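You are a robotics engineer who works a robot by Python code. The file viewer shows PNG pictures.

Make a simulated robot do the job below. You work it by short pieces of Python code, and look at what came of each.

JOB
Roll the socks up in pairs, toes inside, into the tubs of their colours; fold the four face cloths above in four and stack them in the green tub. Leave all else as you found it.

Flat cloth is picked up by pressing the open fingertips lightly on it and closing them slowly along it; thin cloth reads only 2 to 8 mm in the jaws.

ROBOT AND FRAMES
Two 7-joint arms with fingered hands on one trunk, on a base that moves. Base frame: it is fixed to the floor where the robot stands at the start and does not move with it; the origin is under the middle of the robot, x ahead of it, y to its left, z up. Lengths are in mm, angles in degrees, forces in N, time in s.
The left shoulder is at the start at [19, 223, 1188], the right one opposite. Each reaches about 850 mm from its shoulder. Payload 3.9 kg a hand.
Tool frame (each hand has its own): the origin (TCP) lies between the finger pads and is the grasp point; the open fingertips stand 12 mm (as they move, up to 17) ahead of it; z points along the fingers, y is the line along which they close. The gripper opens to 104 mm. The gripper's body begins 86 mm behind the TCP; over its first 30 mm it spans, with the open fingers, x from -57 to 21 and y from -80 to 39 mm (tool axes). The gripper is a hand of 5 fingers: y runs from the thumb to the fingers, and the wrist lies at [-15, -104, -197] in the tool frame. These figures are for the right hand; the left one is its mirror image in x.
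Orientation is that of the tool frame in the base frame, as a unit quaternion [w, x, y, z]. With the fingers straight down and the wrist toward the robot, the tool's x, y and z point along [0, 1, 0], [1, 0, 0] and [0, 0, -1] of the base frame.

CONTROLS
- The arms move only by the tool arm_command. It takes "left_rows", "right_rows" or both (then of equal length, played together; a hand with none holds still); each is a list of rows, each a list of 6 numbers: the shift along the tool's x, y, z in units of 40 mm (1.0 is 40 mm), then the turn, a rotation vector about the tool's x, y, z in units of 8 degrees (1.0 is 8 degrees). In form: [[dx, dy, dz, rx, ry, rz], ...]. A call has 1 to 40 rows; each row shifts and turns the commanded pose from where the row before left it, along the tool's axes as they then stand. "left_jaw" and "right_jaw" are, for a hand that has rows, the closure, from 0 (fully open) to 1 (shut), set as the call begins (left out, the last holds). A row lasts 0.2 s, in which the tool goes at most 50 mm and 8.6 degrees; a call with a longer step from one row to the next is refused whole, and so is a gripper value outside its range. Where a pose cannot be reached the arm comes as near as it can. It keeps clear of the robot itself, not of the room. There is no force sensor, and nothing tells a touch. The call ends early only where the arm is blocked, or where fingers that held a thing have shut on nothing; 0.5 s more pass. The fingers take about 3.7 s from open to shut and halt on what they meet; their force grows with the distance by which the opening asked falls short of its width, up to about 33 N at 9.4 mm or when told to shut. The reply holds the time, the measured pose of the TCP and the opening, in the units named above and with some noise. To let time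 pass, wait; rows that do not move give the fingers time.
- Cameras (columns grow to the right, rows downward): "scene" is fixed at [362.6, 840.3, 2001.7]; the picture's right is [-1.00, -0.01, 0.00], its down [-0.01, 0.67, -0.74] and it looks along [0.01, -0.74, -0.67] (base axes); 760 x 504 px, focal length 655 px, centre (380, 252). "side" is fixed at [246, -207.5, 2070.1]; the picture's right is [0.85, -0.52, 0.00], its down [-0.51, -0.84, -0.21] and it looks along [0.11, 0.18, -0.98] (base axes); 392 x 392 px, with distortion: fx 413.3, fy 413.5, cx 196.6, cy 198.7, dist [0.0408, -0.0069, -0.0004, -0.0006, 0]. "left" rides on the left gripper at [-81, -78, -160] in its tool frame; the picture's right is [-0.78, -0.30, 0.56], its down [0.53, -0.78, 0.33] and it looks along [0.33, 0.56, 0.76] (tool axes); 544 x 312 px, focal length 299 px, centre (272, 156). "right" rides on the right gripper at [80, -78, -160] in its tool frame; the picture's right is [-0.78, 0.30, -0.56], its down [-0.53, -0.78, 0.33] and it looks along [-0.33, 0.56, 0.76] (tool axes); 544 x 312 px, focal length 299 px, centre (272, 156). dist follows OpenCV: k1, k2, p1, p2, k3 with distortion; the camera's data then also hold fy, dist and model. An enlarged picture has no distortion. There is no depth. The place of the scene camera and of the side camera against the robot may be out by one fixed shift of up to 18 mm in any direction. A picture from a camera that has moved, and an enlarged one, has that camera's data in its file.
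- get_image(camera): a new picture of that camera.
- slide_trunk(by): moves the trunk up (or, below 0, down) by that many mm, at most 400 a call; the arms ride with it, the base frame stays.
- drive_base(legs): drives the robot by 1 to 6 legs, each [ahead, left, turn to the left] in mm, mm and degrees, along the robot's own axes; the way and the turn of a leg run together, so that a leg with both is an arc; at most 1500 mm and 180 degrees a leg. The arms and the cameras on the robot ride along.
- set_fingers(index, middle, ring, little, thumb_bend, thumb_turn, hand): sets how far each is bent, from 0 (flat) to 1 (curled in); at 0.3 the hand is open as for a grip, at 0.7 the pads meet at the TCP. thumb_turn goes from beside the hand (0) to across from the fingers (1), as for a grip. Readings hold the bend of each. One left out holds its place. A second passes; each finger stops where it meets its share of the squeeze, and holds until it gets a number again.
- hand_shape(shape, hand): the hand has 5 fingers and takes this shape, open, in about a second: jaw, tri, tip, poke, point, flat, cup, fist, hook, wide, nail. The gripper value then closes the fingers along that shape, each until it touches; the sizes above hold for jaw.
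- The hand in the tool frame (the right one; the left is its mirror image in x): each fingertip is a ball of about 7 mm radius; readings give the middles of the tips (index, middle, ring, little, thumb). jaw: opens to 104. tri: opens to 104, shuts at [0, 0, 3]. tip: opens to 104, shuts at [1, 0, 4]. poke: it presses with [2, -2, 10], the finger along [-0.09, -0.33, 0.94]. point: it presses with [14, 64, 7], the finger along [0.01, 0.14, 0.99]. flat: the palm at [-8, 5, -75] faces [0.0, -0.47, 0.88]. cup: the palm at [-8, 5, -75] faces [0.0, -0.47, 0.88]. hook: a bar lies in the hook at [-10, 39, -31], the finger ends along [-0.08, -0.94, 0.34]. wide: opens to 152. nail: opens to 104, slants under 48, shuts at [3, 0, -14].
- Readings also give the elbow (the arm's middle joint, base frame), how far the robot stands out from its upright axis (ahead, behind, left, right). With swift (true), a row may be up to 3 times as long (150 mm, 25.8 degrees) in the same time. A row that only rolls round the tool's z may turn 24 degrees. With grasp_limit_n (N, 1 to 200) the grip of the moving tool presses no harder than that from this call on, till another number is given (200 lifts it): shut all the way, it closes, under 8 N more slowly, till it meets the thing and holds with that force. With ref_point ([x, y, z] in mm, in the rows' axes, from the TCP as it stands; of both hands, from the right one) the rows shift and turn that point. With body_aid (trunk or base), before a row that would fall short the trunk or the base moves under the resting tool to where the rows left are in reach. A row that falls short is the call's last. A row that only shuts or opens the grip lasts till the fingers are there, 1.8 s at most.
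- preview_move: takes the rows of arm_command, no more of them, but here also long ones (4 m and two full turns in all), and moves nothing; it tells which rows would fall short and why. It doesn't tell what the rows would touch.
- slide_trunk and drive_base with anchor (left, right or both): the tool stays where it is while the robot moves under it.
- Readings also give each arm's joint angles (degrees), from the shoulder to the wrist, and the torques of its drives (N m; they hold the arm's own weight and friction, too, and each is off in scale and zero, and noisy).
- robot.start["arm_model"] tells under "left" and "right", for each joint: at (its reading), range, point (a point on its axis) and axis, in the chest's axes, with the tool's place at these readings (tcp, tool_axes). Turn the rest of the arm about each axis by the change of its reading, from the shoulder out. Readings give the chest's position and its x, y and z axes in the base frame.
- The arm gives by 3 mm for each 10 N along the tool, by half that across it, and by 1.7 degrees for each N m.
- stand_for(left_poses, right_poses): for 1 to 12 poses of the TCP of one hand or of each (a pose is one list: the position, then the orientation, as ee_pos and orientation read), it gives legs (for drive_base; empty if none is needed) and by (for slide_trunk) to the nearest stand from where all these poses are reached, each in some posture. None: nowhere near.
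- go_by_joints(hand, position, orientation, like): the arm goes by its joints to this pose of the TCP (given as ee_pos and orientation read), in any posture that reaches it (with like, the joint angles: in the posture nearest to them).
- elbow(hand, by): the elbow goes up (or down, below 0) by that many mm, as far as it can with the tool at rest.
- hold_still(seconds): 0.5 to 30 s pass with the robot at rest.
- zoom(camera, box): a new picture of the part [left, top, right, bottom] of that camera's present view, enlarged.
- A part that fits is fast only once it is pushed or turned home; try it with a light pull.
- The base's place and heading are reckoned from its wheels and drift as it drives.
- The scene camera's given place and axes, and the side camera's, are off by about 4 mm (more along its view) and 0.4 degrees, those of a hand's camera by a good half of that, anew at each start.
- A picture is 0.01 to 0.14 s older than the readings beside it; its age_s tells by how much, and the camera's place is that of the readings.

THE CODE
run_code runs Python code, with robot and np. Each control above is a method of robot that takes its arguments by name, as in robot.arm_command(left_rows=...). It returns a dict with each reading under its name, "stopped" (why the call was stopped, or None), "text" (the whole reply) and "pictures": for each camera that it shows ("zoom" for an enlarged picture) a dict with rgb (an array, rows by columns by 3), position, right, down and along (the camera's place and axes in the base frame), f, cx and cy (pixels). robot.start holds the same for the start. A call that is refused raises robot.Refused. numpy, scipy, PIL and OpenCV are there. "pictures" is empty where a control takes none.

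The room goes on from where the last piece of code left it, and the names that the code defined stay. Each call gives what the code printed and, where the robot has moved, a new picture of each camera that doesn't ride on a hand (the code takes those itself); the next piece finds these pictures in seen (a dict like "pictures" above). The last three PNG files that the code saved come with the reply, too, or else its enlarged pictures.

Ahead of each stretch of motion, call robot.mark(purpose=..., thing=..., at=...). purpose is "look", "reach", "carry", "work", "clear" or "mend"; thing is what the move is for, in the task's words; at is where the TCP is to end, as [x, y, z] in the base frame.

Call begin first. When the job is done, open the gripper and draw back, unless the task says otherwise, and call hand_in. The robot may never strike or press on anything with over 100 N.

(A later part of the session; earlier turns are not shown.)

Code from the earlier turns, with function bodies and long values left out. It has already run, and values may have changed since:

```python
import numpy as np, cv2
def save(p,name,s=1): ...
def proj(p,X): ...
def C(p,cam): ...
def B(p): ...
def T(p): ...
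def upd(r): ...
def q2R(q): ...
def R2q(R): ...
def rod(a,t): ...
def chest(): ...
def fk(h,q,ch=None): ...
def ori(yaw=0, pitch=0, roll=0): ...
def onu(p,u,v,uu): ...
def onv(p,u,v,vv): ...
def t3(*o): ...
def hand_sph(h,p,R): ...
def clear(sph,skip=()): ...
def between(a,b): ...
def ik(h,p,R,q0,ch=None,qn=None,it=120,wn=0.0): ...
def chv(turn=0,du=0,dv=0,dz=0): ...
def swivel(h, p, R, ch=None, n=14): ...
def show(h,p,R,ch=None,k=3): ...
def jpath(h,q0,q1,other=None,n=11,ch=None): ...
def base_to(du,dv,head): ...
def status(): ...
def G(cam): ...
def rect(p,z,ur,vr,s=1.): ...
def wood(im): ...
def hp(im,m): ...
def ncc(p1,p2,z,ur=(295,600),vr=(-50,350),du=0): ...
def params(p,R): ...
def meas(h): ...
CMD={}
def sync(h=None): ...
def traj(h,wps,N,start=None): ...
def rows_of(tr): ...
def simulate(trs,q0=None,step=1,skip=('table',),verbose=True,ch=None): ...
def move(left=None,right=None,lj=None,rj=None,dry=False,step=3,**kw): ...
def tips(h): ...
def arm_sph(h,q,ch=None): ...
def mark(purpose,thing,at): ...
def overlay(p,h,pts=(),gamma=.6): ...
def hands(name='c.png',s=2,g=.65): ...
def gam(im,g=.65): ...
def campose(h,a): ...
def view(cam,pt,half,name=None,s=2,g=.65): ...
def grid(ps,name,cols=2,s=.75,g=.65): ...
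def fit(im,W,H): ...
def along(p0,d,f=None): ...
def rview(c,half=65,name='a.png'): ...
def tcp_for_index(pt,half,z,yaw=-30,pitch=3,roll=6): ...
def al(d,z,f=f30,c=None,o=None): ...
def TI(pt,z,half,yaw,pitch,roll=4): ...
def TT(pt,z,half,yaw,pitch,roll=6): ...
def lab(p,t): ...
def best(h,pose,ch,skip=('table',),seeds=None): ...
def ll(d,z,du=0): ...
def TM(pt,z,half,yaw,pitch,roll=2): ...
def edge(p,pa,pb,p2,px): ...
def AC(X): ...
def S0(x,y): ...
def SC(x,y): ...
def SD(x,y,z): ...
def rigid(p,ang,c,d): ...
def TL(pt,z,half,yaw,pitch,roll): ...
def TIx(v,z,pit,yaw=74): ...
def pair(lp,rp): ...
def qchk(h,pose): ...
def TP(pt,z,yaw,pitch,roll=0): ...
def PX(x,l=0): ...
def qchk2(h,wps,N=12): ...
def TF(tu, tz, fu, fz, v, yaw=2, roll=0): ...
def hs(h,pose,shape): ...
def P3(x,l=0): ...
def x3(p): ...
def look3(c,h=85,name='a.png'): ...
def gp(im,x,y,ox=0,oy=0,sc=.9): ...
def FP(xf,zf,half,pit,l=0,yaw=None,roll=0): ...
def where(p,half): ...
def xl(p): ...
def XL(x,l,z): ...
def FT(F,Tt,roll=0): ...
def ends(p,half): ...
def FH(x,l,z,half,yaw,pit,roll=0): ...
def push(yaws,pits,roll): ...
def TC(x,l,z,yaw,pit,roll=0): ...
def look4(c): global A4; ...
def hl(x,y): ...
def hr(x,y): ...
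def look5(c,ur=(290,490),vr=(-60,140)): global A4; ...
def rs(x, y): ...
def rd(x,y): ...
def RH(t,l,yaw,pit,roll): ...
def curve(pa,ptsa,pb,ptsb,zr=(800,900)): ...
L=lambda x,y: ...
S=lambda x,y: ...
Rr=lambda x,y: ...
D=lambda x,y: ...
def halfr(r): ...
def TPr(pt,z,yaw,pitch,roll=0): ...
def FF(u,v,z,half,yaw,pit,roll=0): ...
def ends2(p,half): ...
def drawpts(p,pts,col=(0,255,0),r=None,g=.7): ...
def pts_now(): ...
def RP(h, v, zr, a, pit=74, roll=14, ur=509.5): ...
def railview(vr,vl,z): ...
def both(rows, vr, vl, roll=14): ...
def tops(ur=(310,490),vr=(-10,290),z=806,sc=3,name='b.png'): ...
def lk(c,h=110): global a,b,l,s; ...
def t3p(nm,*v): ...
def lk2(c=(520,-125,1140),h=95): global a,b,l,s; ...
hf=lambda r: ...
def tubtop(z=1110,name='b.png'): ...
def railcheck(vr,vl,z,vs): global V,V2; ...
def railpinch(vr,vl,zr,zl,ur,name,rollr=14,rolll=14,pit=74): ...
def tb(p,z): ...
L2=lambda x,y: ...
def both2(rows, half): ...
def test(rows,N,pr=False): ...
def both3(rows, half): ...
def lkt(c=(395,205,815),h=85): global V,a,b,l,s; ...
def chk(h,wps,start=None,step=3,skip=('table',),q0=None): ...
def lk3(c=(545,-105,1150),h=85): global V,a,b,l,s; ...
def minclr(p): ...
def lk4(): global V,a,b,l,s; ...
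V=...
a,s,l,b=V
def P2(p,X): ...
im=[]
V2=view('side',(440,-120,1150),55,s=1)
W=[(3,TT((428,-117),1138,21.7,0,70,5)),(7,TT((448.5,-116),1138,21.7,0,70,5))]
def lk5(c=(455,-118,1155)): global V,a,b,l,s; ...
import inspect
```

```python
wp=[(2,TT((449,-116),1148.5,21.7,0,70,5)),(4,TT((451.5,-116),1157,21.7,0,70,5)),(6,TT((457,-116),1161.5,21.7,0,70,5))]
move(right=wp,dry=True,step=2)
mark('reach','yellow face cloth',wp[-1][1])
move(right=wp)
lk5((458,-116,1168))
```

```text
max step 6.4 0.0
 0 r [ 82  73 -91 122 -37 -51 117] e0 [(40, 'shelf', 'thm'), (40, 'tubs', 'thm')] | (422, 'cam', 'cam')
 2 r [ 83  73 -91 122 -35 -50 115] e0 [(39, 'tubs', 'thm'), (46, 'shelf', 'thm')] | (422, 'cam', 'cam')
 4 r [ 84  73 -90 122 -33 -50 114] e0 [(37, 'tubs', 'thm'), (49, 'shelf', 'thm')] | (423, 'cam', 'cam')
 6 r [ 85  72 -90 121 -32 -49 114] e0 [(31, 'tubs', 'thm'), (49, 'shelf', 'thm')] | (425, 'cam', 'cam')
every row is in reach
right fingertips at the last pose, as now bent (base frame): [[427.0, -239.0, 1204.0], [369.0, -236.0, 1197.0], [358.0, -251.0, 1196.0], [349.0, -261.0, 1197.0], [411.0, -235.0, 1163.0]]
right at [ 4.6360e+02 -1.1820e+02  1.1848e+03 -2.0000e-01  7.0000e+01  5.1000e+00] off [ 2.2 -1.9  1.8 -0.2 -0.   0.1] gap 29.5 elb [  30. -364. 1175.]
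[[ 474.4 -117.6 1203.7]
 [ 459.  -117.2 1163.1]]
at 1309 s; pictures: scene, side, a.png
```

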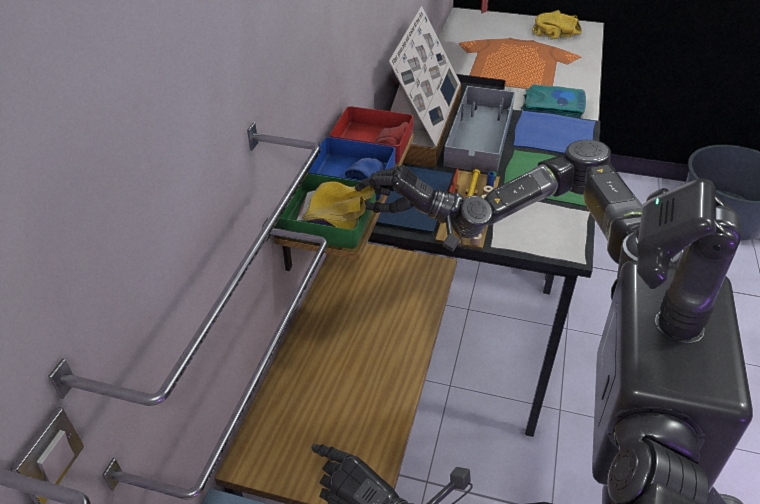

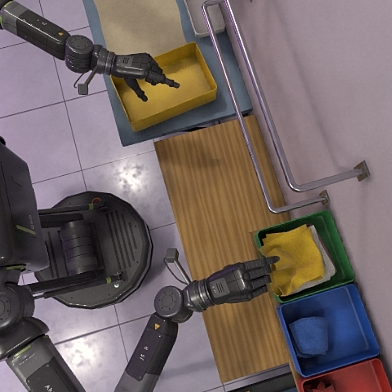

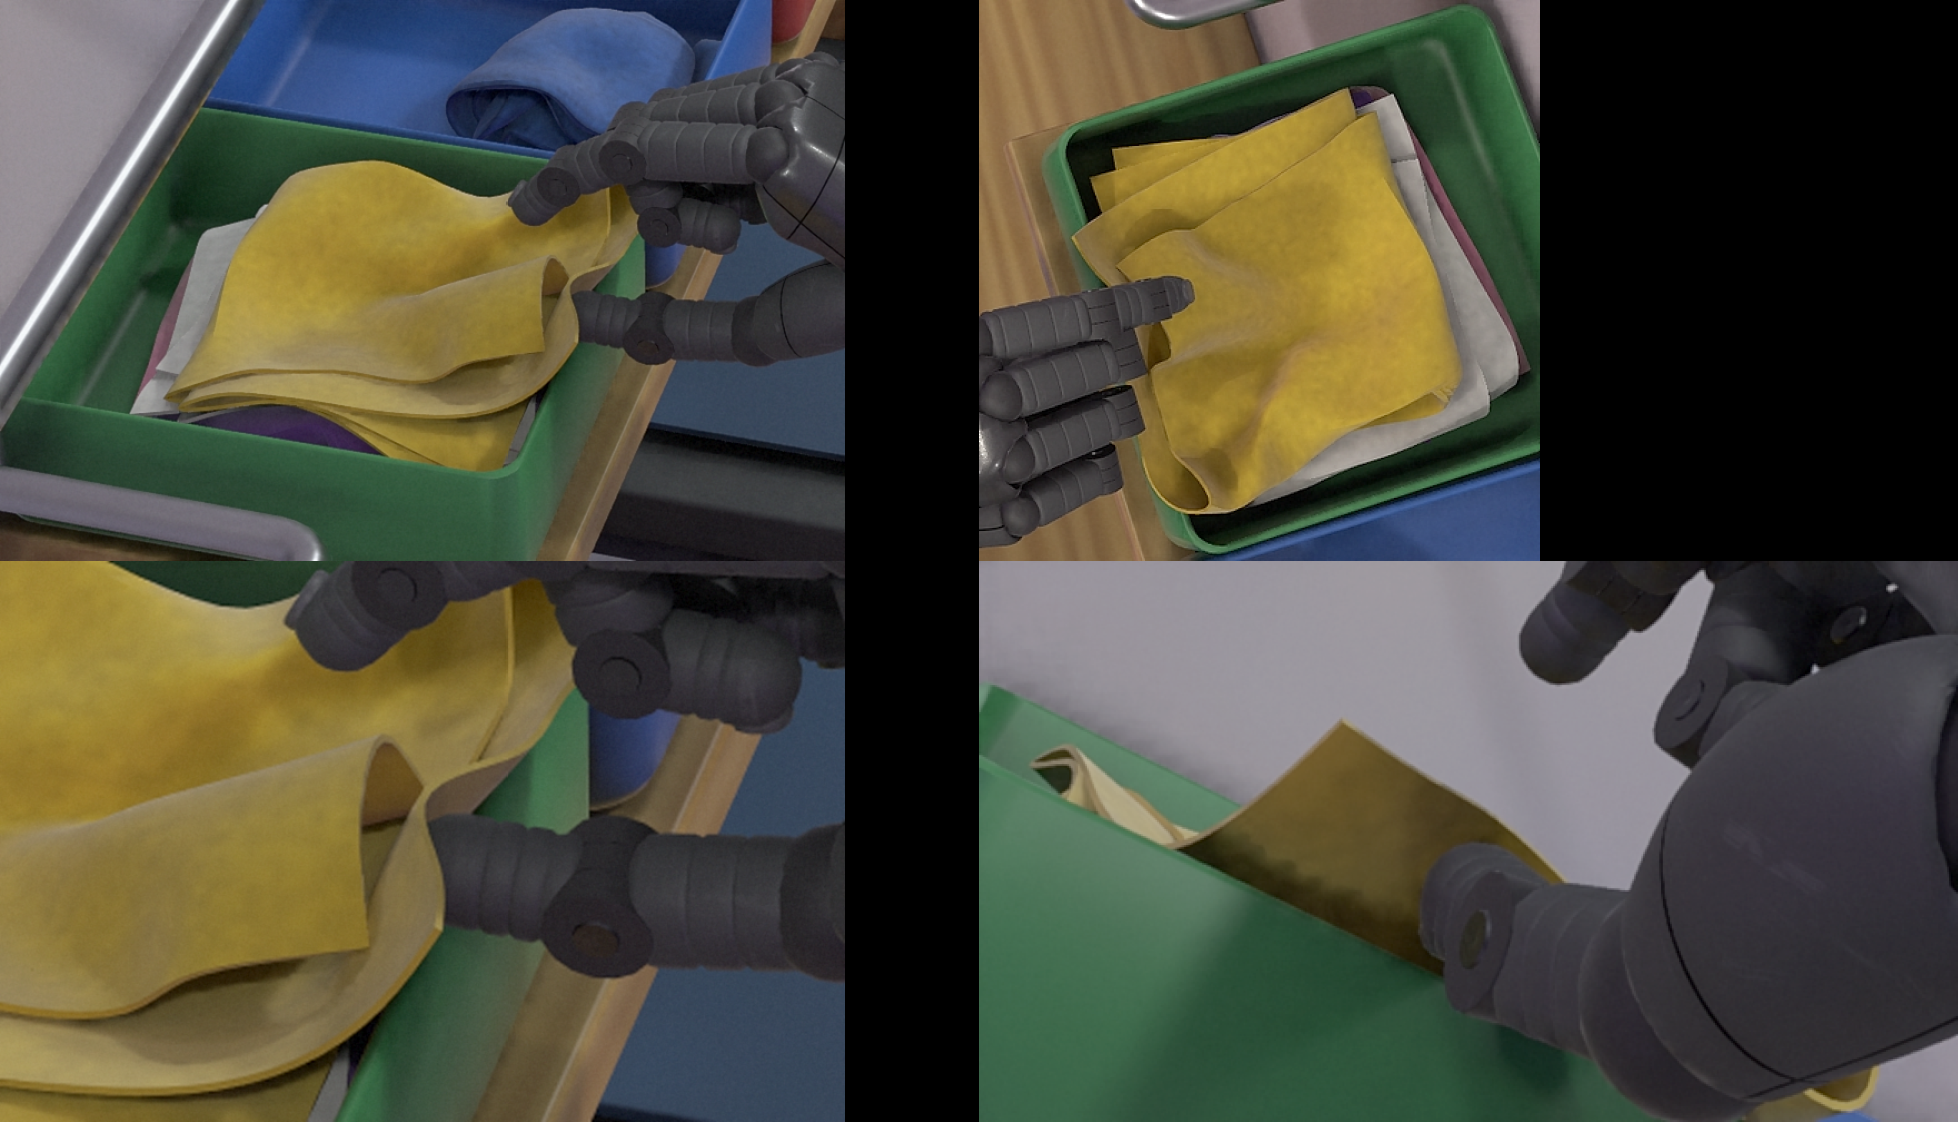

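```python
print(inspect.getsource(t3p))
c=(460,-112,1170)
V=[view('scene',c,28,s=1),view('side',c,40,s=1),view('right',c,30,s=1),view('left',c,50,s=1)]
grid(V,'a.png',cols=2,s=.9,g=.7);a,s,l,b=V
print([v['rgb'].shape for v in V])
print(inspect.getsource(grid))
import re
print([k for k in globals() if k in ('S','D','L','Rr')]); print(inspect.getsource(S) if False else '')
```

```text
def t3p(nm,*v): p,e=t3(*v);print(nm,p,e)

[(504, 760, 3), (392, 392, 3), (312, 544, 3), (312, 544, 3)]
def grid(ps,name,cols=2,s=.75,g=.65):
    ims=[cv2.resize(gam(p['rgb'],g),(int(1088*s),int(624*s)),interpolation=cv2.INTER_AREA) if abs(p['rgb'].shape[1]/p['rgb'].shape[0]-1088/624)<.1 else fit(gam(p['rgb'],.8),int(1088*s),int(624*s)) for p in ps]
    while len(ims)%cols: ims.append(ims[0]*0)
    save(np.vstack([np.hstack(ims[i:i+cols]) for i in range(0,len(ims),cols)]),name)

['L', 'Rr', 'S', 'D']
at 1312 s; pictures: a.png
```

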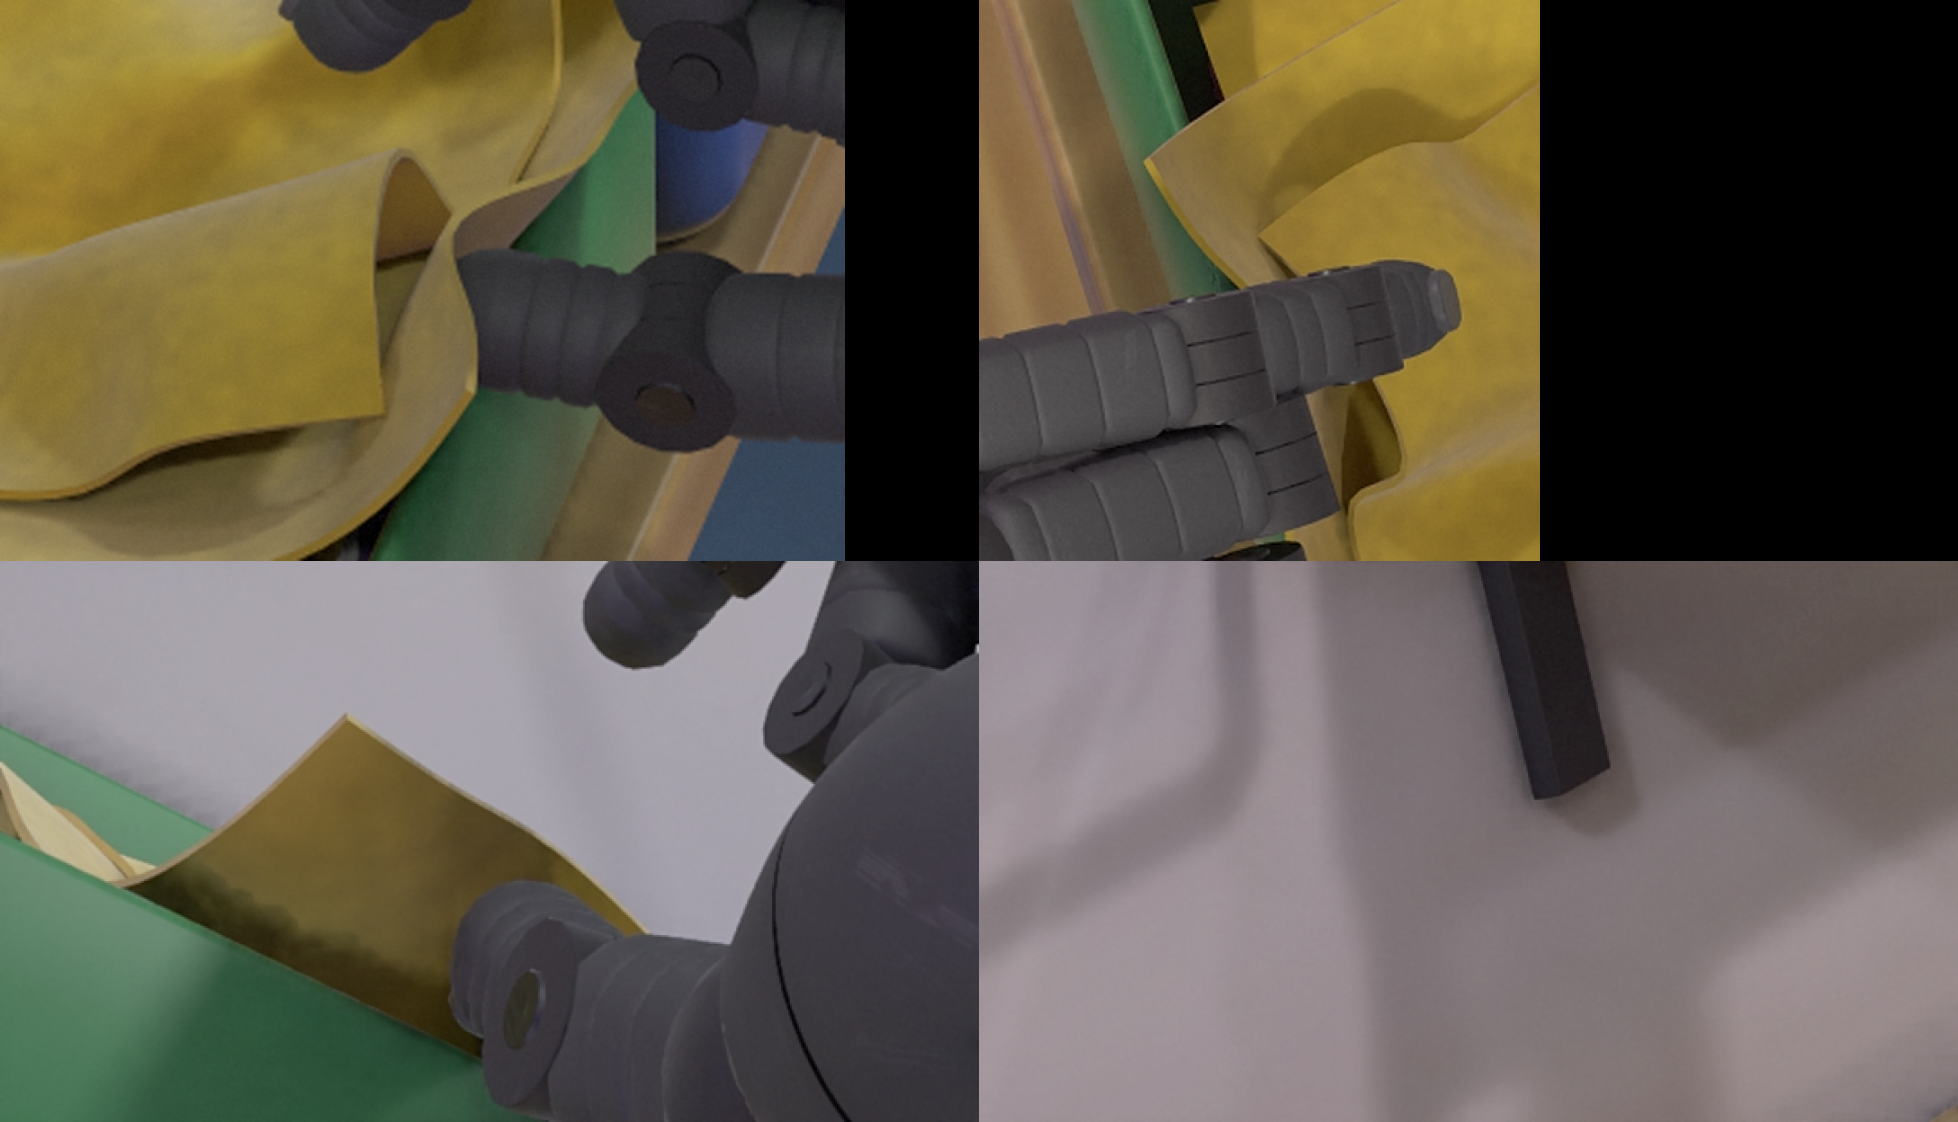

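```python
def TP(i,x,y):
    p=V[i];H,W=p['rgb'].shape[:2];tw,th=979,561
    x-=tw*(i%2);y-=th*(i//2);k=min(tw/W,th/H)
    return (p,x/k,y/k)
try:
    print(S(473,392)[1:],TP(0,473,392)[1:],D(1146,160)[1:],TP(1,1146,160)[1:])
except Exception as e: print(e)
t3p('corner',TP(0,473,392),TP(1,1146,160),TP(2,347,716))
t3p('edge',TP(0,452,240),TP(2,560,850))
t3p('edge2',TP(0,455,215),TP(2,610,900))
t3p('edge3',TP(0,460,275),TP(2,520,825))
t3p('outer corner',TP(0,383,413),TP(1,1260,238))
```

```text
(424.48717948717945, 351.79487179487177) (424.94117647058823, 352.1711229946524) (116.56695156695156, 111.68091168091168) (116.69162210338682, 111.80035650623887)
corner [ 448.  -89. 1175.] [0.6, 0.3, 0.9]
edge [ 460. -119. 1173.] [0.1, 0.1]
edge2 [ 462. -128. 1170.] [0.3, 0.3]
edge3 [ 457. -113. 1173.] [0.1, 0.1]
outer corner [ 464. -104. 1158.] [0.1, 0.1]
at 1312 s; pictures: none, as the robot has not moved
```

```python
wp=[(3,TT((457.5,-116),1161,17,0,56,5)),(5,TT((457.5,-116),1161,12.5,0,50,5)),(8,TT((457.5,-116),1161,8,0,50,5)),(10,TT((457.5,-116),1161,8,0,50,5))]
move(right=wp,dry=True,step=2)
mark('reach','yellow face cloth',wp[-1][1])
move(right=wp,rj=1,grasp_limit_n=7)
lk5((462,-116,1168))
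```

```text
max step 2.9 5.9
 0 r [ 84  72 -89 121 -32 -49 113] e0 [(31, 'tubs', 'thm'), (49, 'shelf', 'thm')] | (425, 'cam', 'cam')
 2 r [ 90  72 -90 121 -14 -46 102] e0 [(34, 'tubs', 'thm'), (55, 'shelf', 'thm')] | (428, 'cam', 'cam')
 4 r [ 97  72 -92 120   6 -45  90] e0 [(38, 'tubs', 'thm'), (61, 'shelf', 'thm')] | (433, 'cam', 'cam')
 6 r [ 98  72 -92 120  10 -45  87] e0 [(41, 'tubs', 'thm'), (62, 'shelf', 'thm')] | (434, 'cam', 'cam')
 8 r [ 98  72 -92 121  10 -45  87] e0 [(43, 'tubs', 'thm'), (61, 'shelf', 'thm')] | (433, 'cam', 'cam')
10 r [ 98  72 -92 121  10 -45  87] e0 [(43, 'tubs', 'thm'), (61, 'shelf', 'thm')] | (433, 'cam', 'cam')
every row is in reach
right fingertips at the last pose, as now bent (base frame): [[431.0, -240.0, 1185.0], [375.0, -237.0, 1197.0], [364.0, -252.0, 1199.0], [355.0, -263.0, 1202.0], [403.0, -232.0, 1152.0]]
right at [ 461.8 -117.8 1170.9   -0.    49.9    5. ] off [ 1.6 -1.6  1.7 -0.  -0.1  0. ] gap 0.0 elb [  30. -364. 1206.]
[[ 467.3 -114.5 1171.4]
 [ 457.8 -117.1 1160. ]]
at 1316 s; pictures: scene, side, a.png
```

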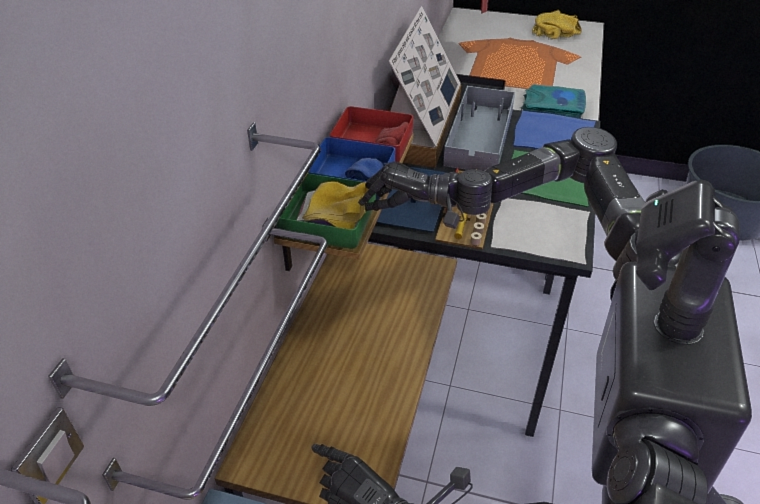

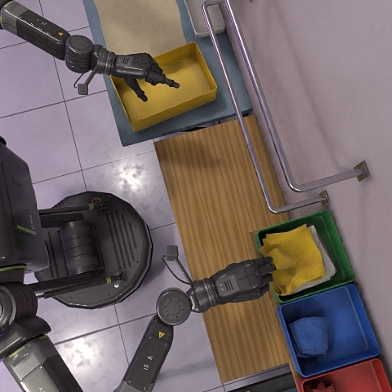

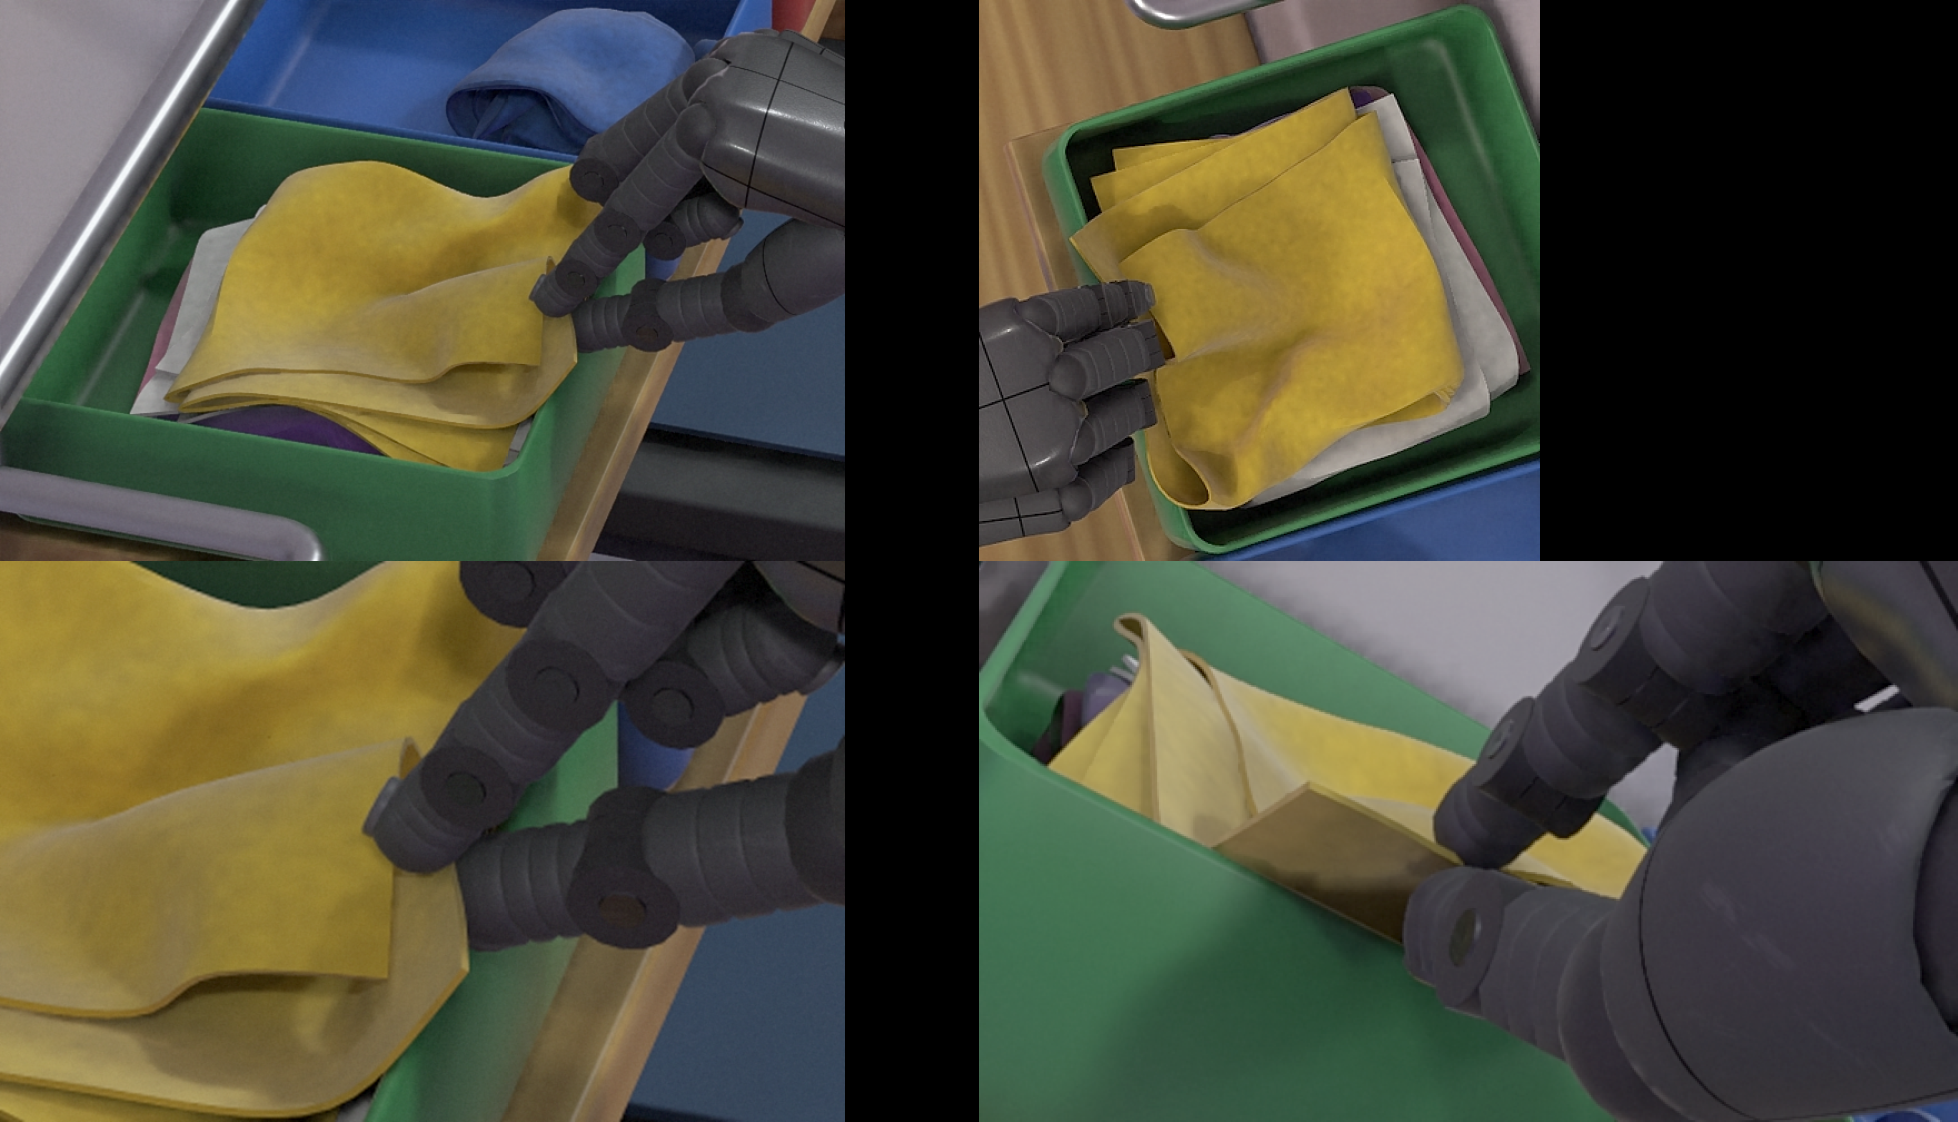

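```python
c0=CMD['right'].copy()
wp=[(3,list(c0+[3,3,14,0,0,0])),(6,list(c0+[10,8,30,0,0,0]))]
move(right=wp,dry=True,step=3)
mark('work','yellow face cloth',wp[-1][1])
move(right=wp)
lk5((472,-108,1190))
```

```text
max step 7.6 0.0
 0 r [101  72 -96 121  10 -45  88] e0 [(43, 'tubs', 'thm'), (61, 'shelf', 'thm')] | (433, 'cam', 'cam')
 3 r [103  71 -95 120  13 -45  86] e0 [(40, 'tubs', 'thm'), (71, 'shelf', 'thm')] | (434, 'cam', 'cam')
 6 r [105  69 -95 118  16 -46  84] e0 [(38, 'tubs', 'thm'), (81, 'shelf', 'thm')] | (434, 'cam', 'cam')
every row is in reach
right fingertips at the last pose, as now bent (base frame): [[432.0, -229.0, 1201.0], [379.0, -231.0, 1236.0], [368.0, -246.0, 1238.0], [362.0, -257.0, 1239.0], [423.0, -228.0, 1190.0]]
right at [ 4.7210e+02 -1.0940e+02  1.2007e+03  2.0000e-01  4.9900e+01  4.9000e+00] off [ 1.9 -1.1  1.5  0.2 -0.1 -0.1] gap 0.0 elb [  44. -357. 1217.]
[[ 476.2 -107.3 1199.2]
 [ 467.3 -108.9 1189.8]]
at 1320 s; pictures: scene, side, a.png
```

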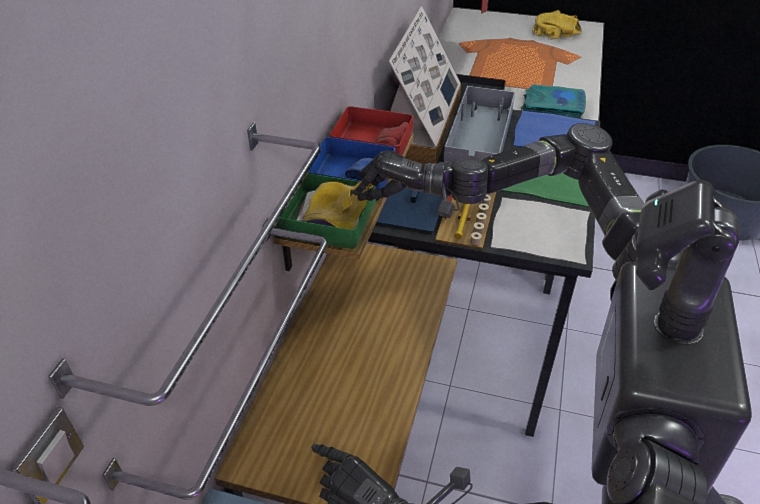

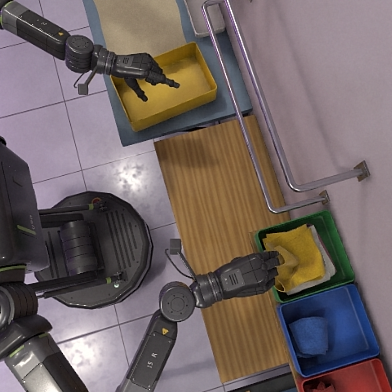

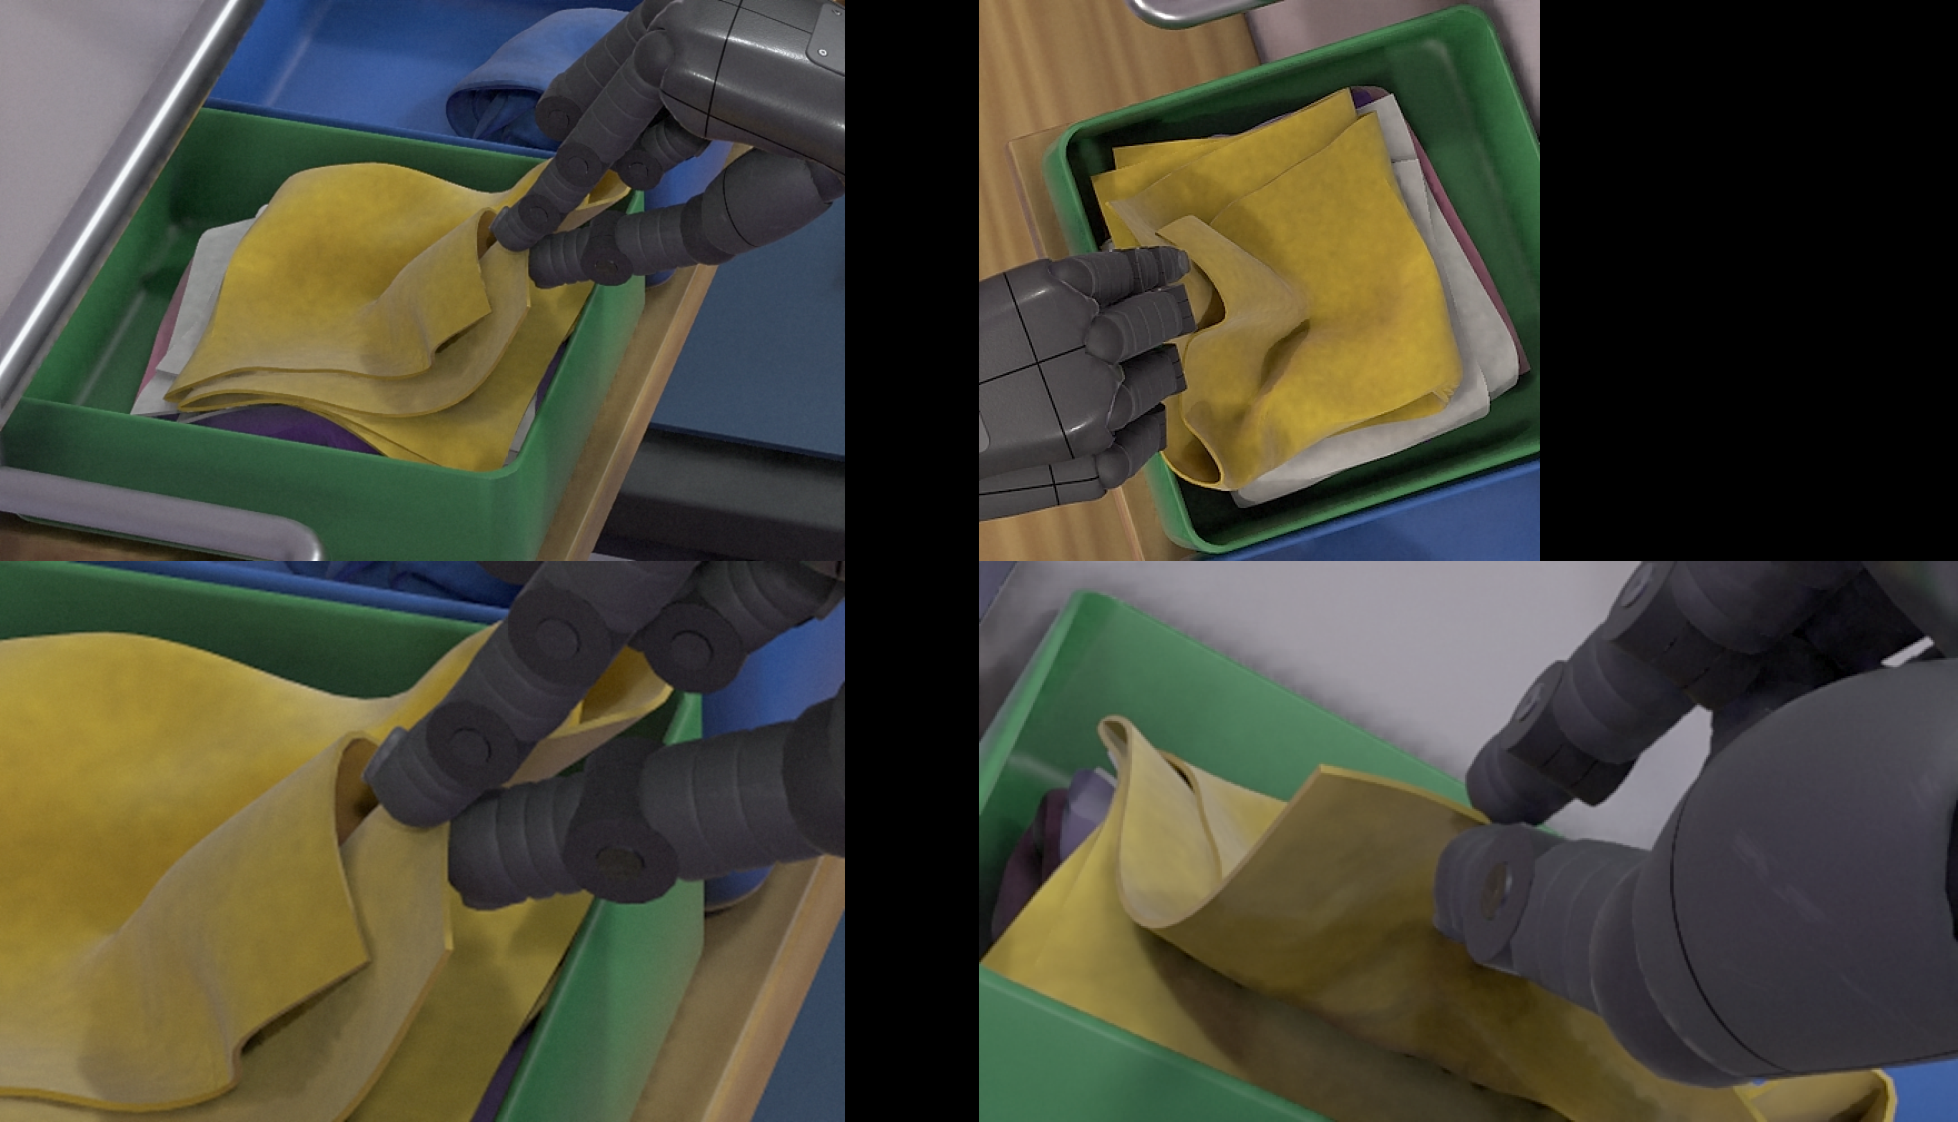

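```python
wp=[(3,[477,-106,1215,0,46,5]),(6,[489,-103,1230,0,42,5])]
move(right=wp,dry=True,step=3)
mark('work','yellow face cloth',wp[-1][1])
move(right=wp)
lk5((500,-108,1200))
```

```text
max step 8.1 1.6
 0 r [104  69 -94 118  17 -46  84] e0 [(38, 'tubs', 'thm'), (81, 'shelf', 'thm')] | (434, 'cam', 'cam')
 3 r [109  67 -94 115  28 -47  76] e0 [(46, 'tubs', 'thm'), (98, 'shelf', 'thm')] | (443, 'cam', 'cam')
 6 r [113  63 -95 110  39 -48  69] e0 [(57, 'tubs', 'thm'), (86, 'uprail', 'kn')] | (454, 'kn', 'cam')
every row is in reach
right fingertips at the last pose, as now bent (base frame): [[451.0, -230.0, 1230.0], [404.0, -232.0, 1273.0], [393.0, -248.0, 1275.0], [388.0, -259.0, 1277.0], [441.0, -229.0, 1221.0]]
right at [ 4.9120e+02 -1.0490e+02  1.2312e+03  2.0000e-01  4.2000e+01  4.9000e+00] off [ 2.2 -1.9  1.2  0.2 -0.  -0.1] gap 0.0 elb [  66. -341. 1246.]
[[ 495.1 -102.8 1229.1]
 [ 485.  -104.4 1221.1]]
at 1324 s; pictures: scene, side, a.png
```

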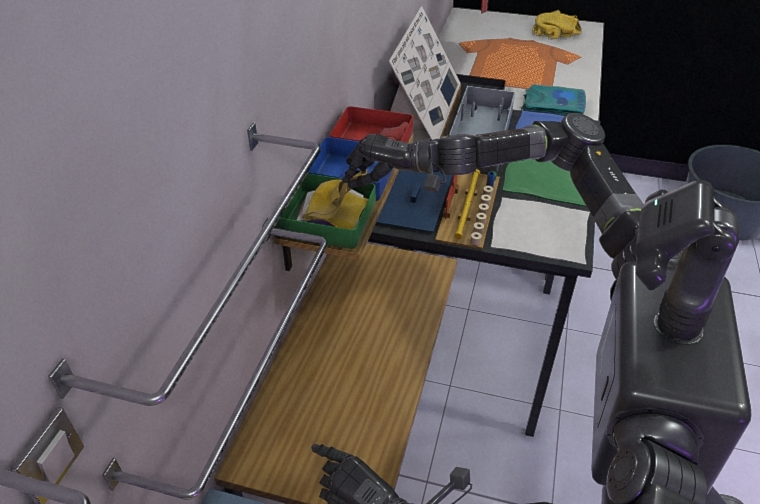

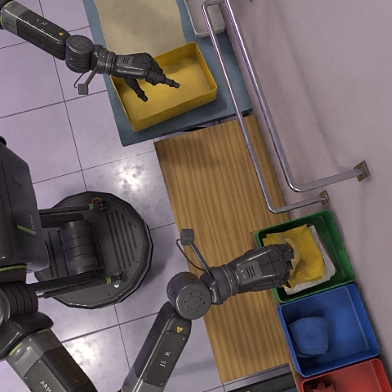

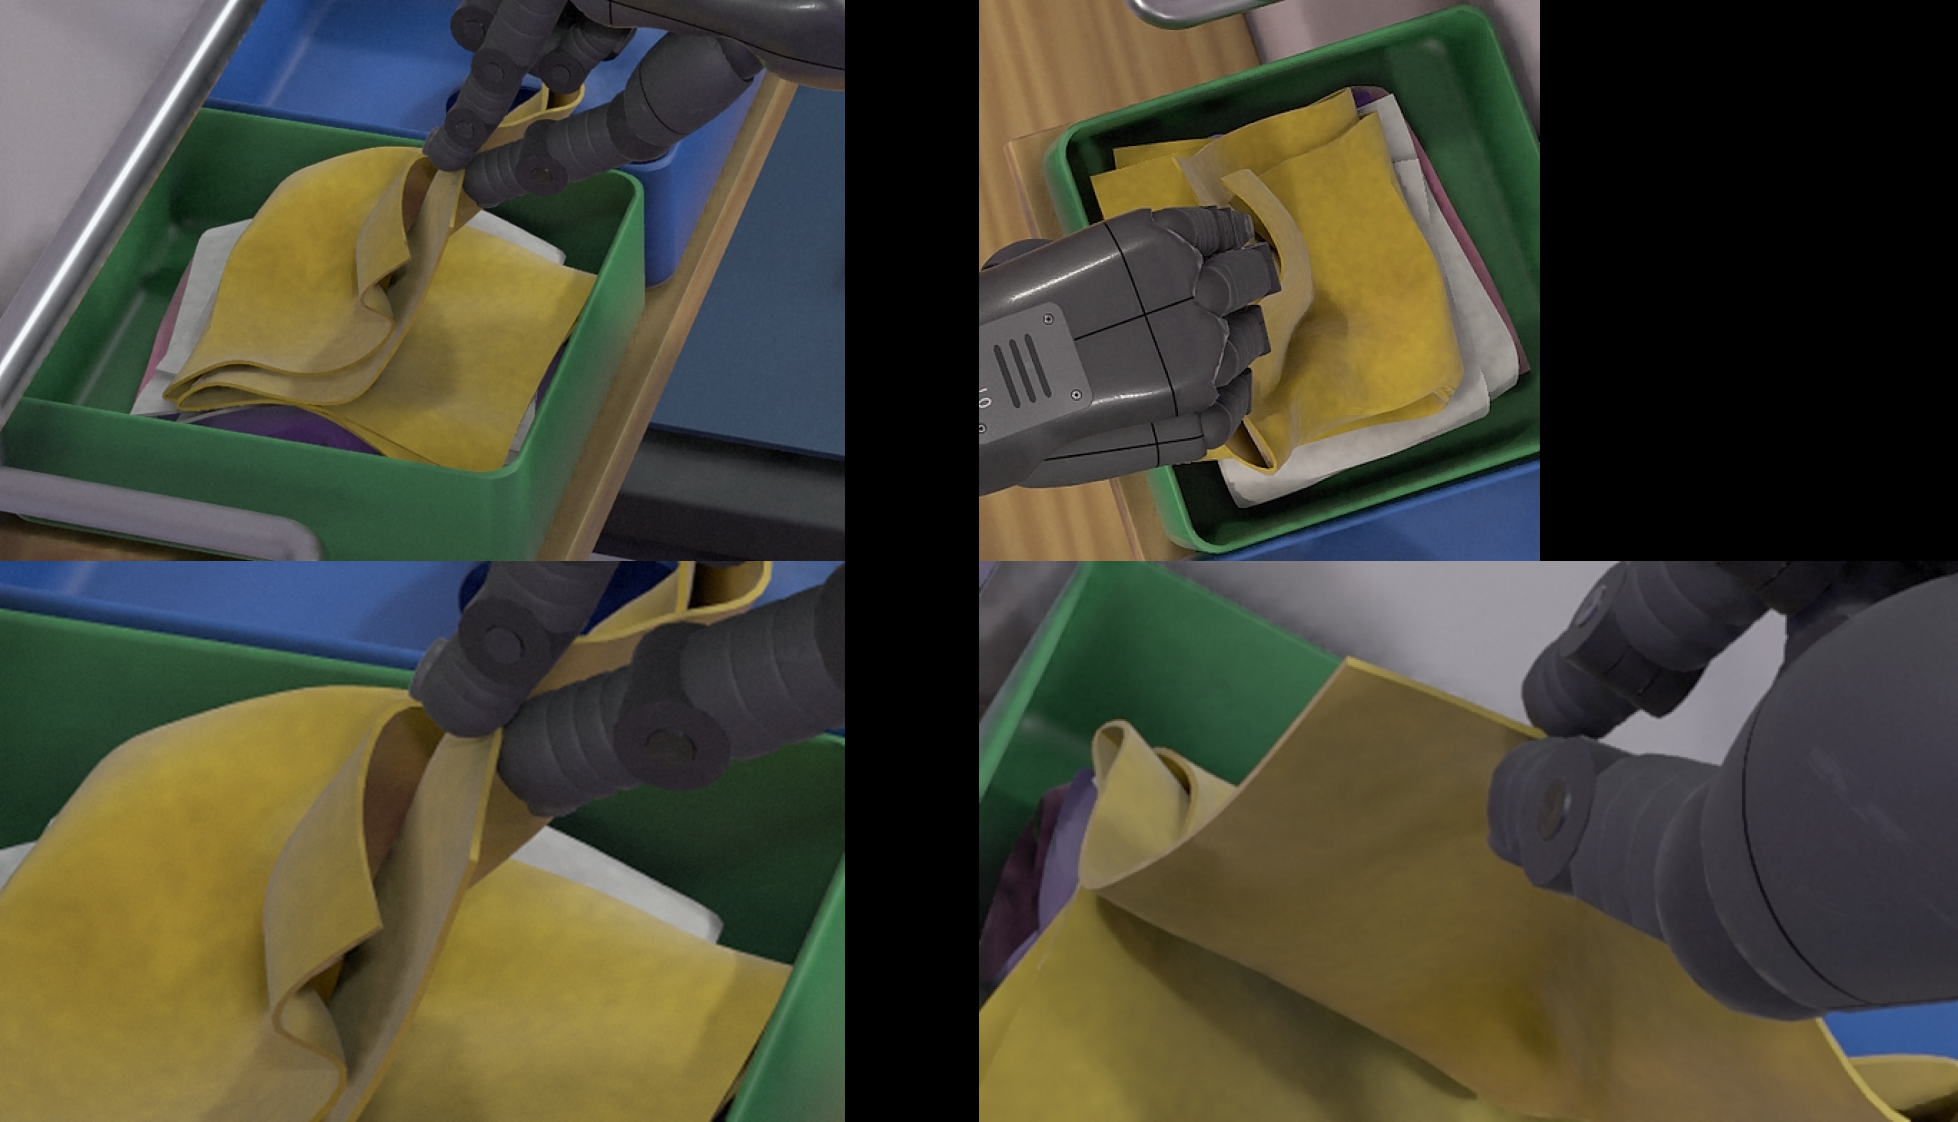

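```python
wp=[(4,[473,-102,1203,0,47,5]),(8,[467,-102,1177,0,50,5]),(10,[466,-102,1171,0,50,5])]
move(right=wp,dry=True,step=5)
mark('work','yellow face cloth',wp[-1][1])
move(right=wp)
lk5((470,-100,1160))
```

```text
max step 10.4 1.7
 0 r [113  63 -94 110  39 -48  69] e0 [(57, 'tubs', 'thm'), (86, 'uprail', 'kn')] | (454, 'kn', 'cam')
 5 r [105  68 -94 118  20 -47  82] e0 [(38, 'tubs', 'thm'), (80, 'shelf', 'thm')] | (430, 'cam', 'cam')
10 r [100  69 -94 120  10 -47  88] e0 [(37, 'tubs', 'thm'), (59, 'shelf', 'thm')] | (421, 'cam', 'cam')
every row is in reach
right fingertips at the last pose, as now bent (base frame): [[429.0, -222.0, 1172.0], [376.0, -224.0, 1208.0], [366.0, -239.0, 1210.0], [360.0, -250.0, 1211.0], [420.0, -222.0, 1161.0]]
right at [ 4.6750e+02 -1.0370e+02  1.1718e+03 -1.0000e-01  4.9600e+01  5.1000e+00] off [ 1.5 -1.7  0.8 -0.1 -0.4  0.1] gap 0.0 elb [  45. -357. 1208.]
[[ 471.7 -101.6 1170.3]
 [ 462.7 -103.2 1160.9]]
at 1329 s; pictures: scene, side, a.png
```

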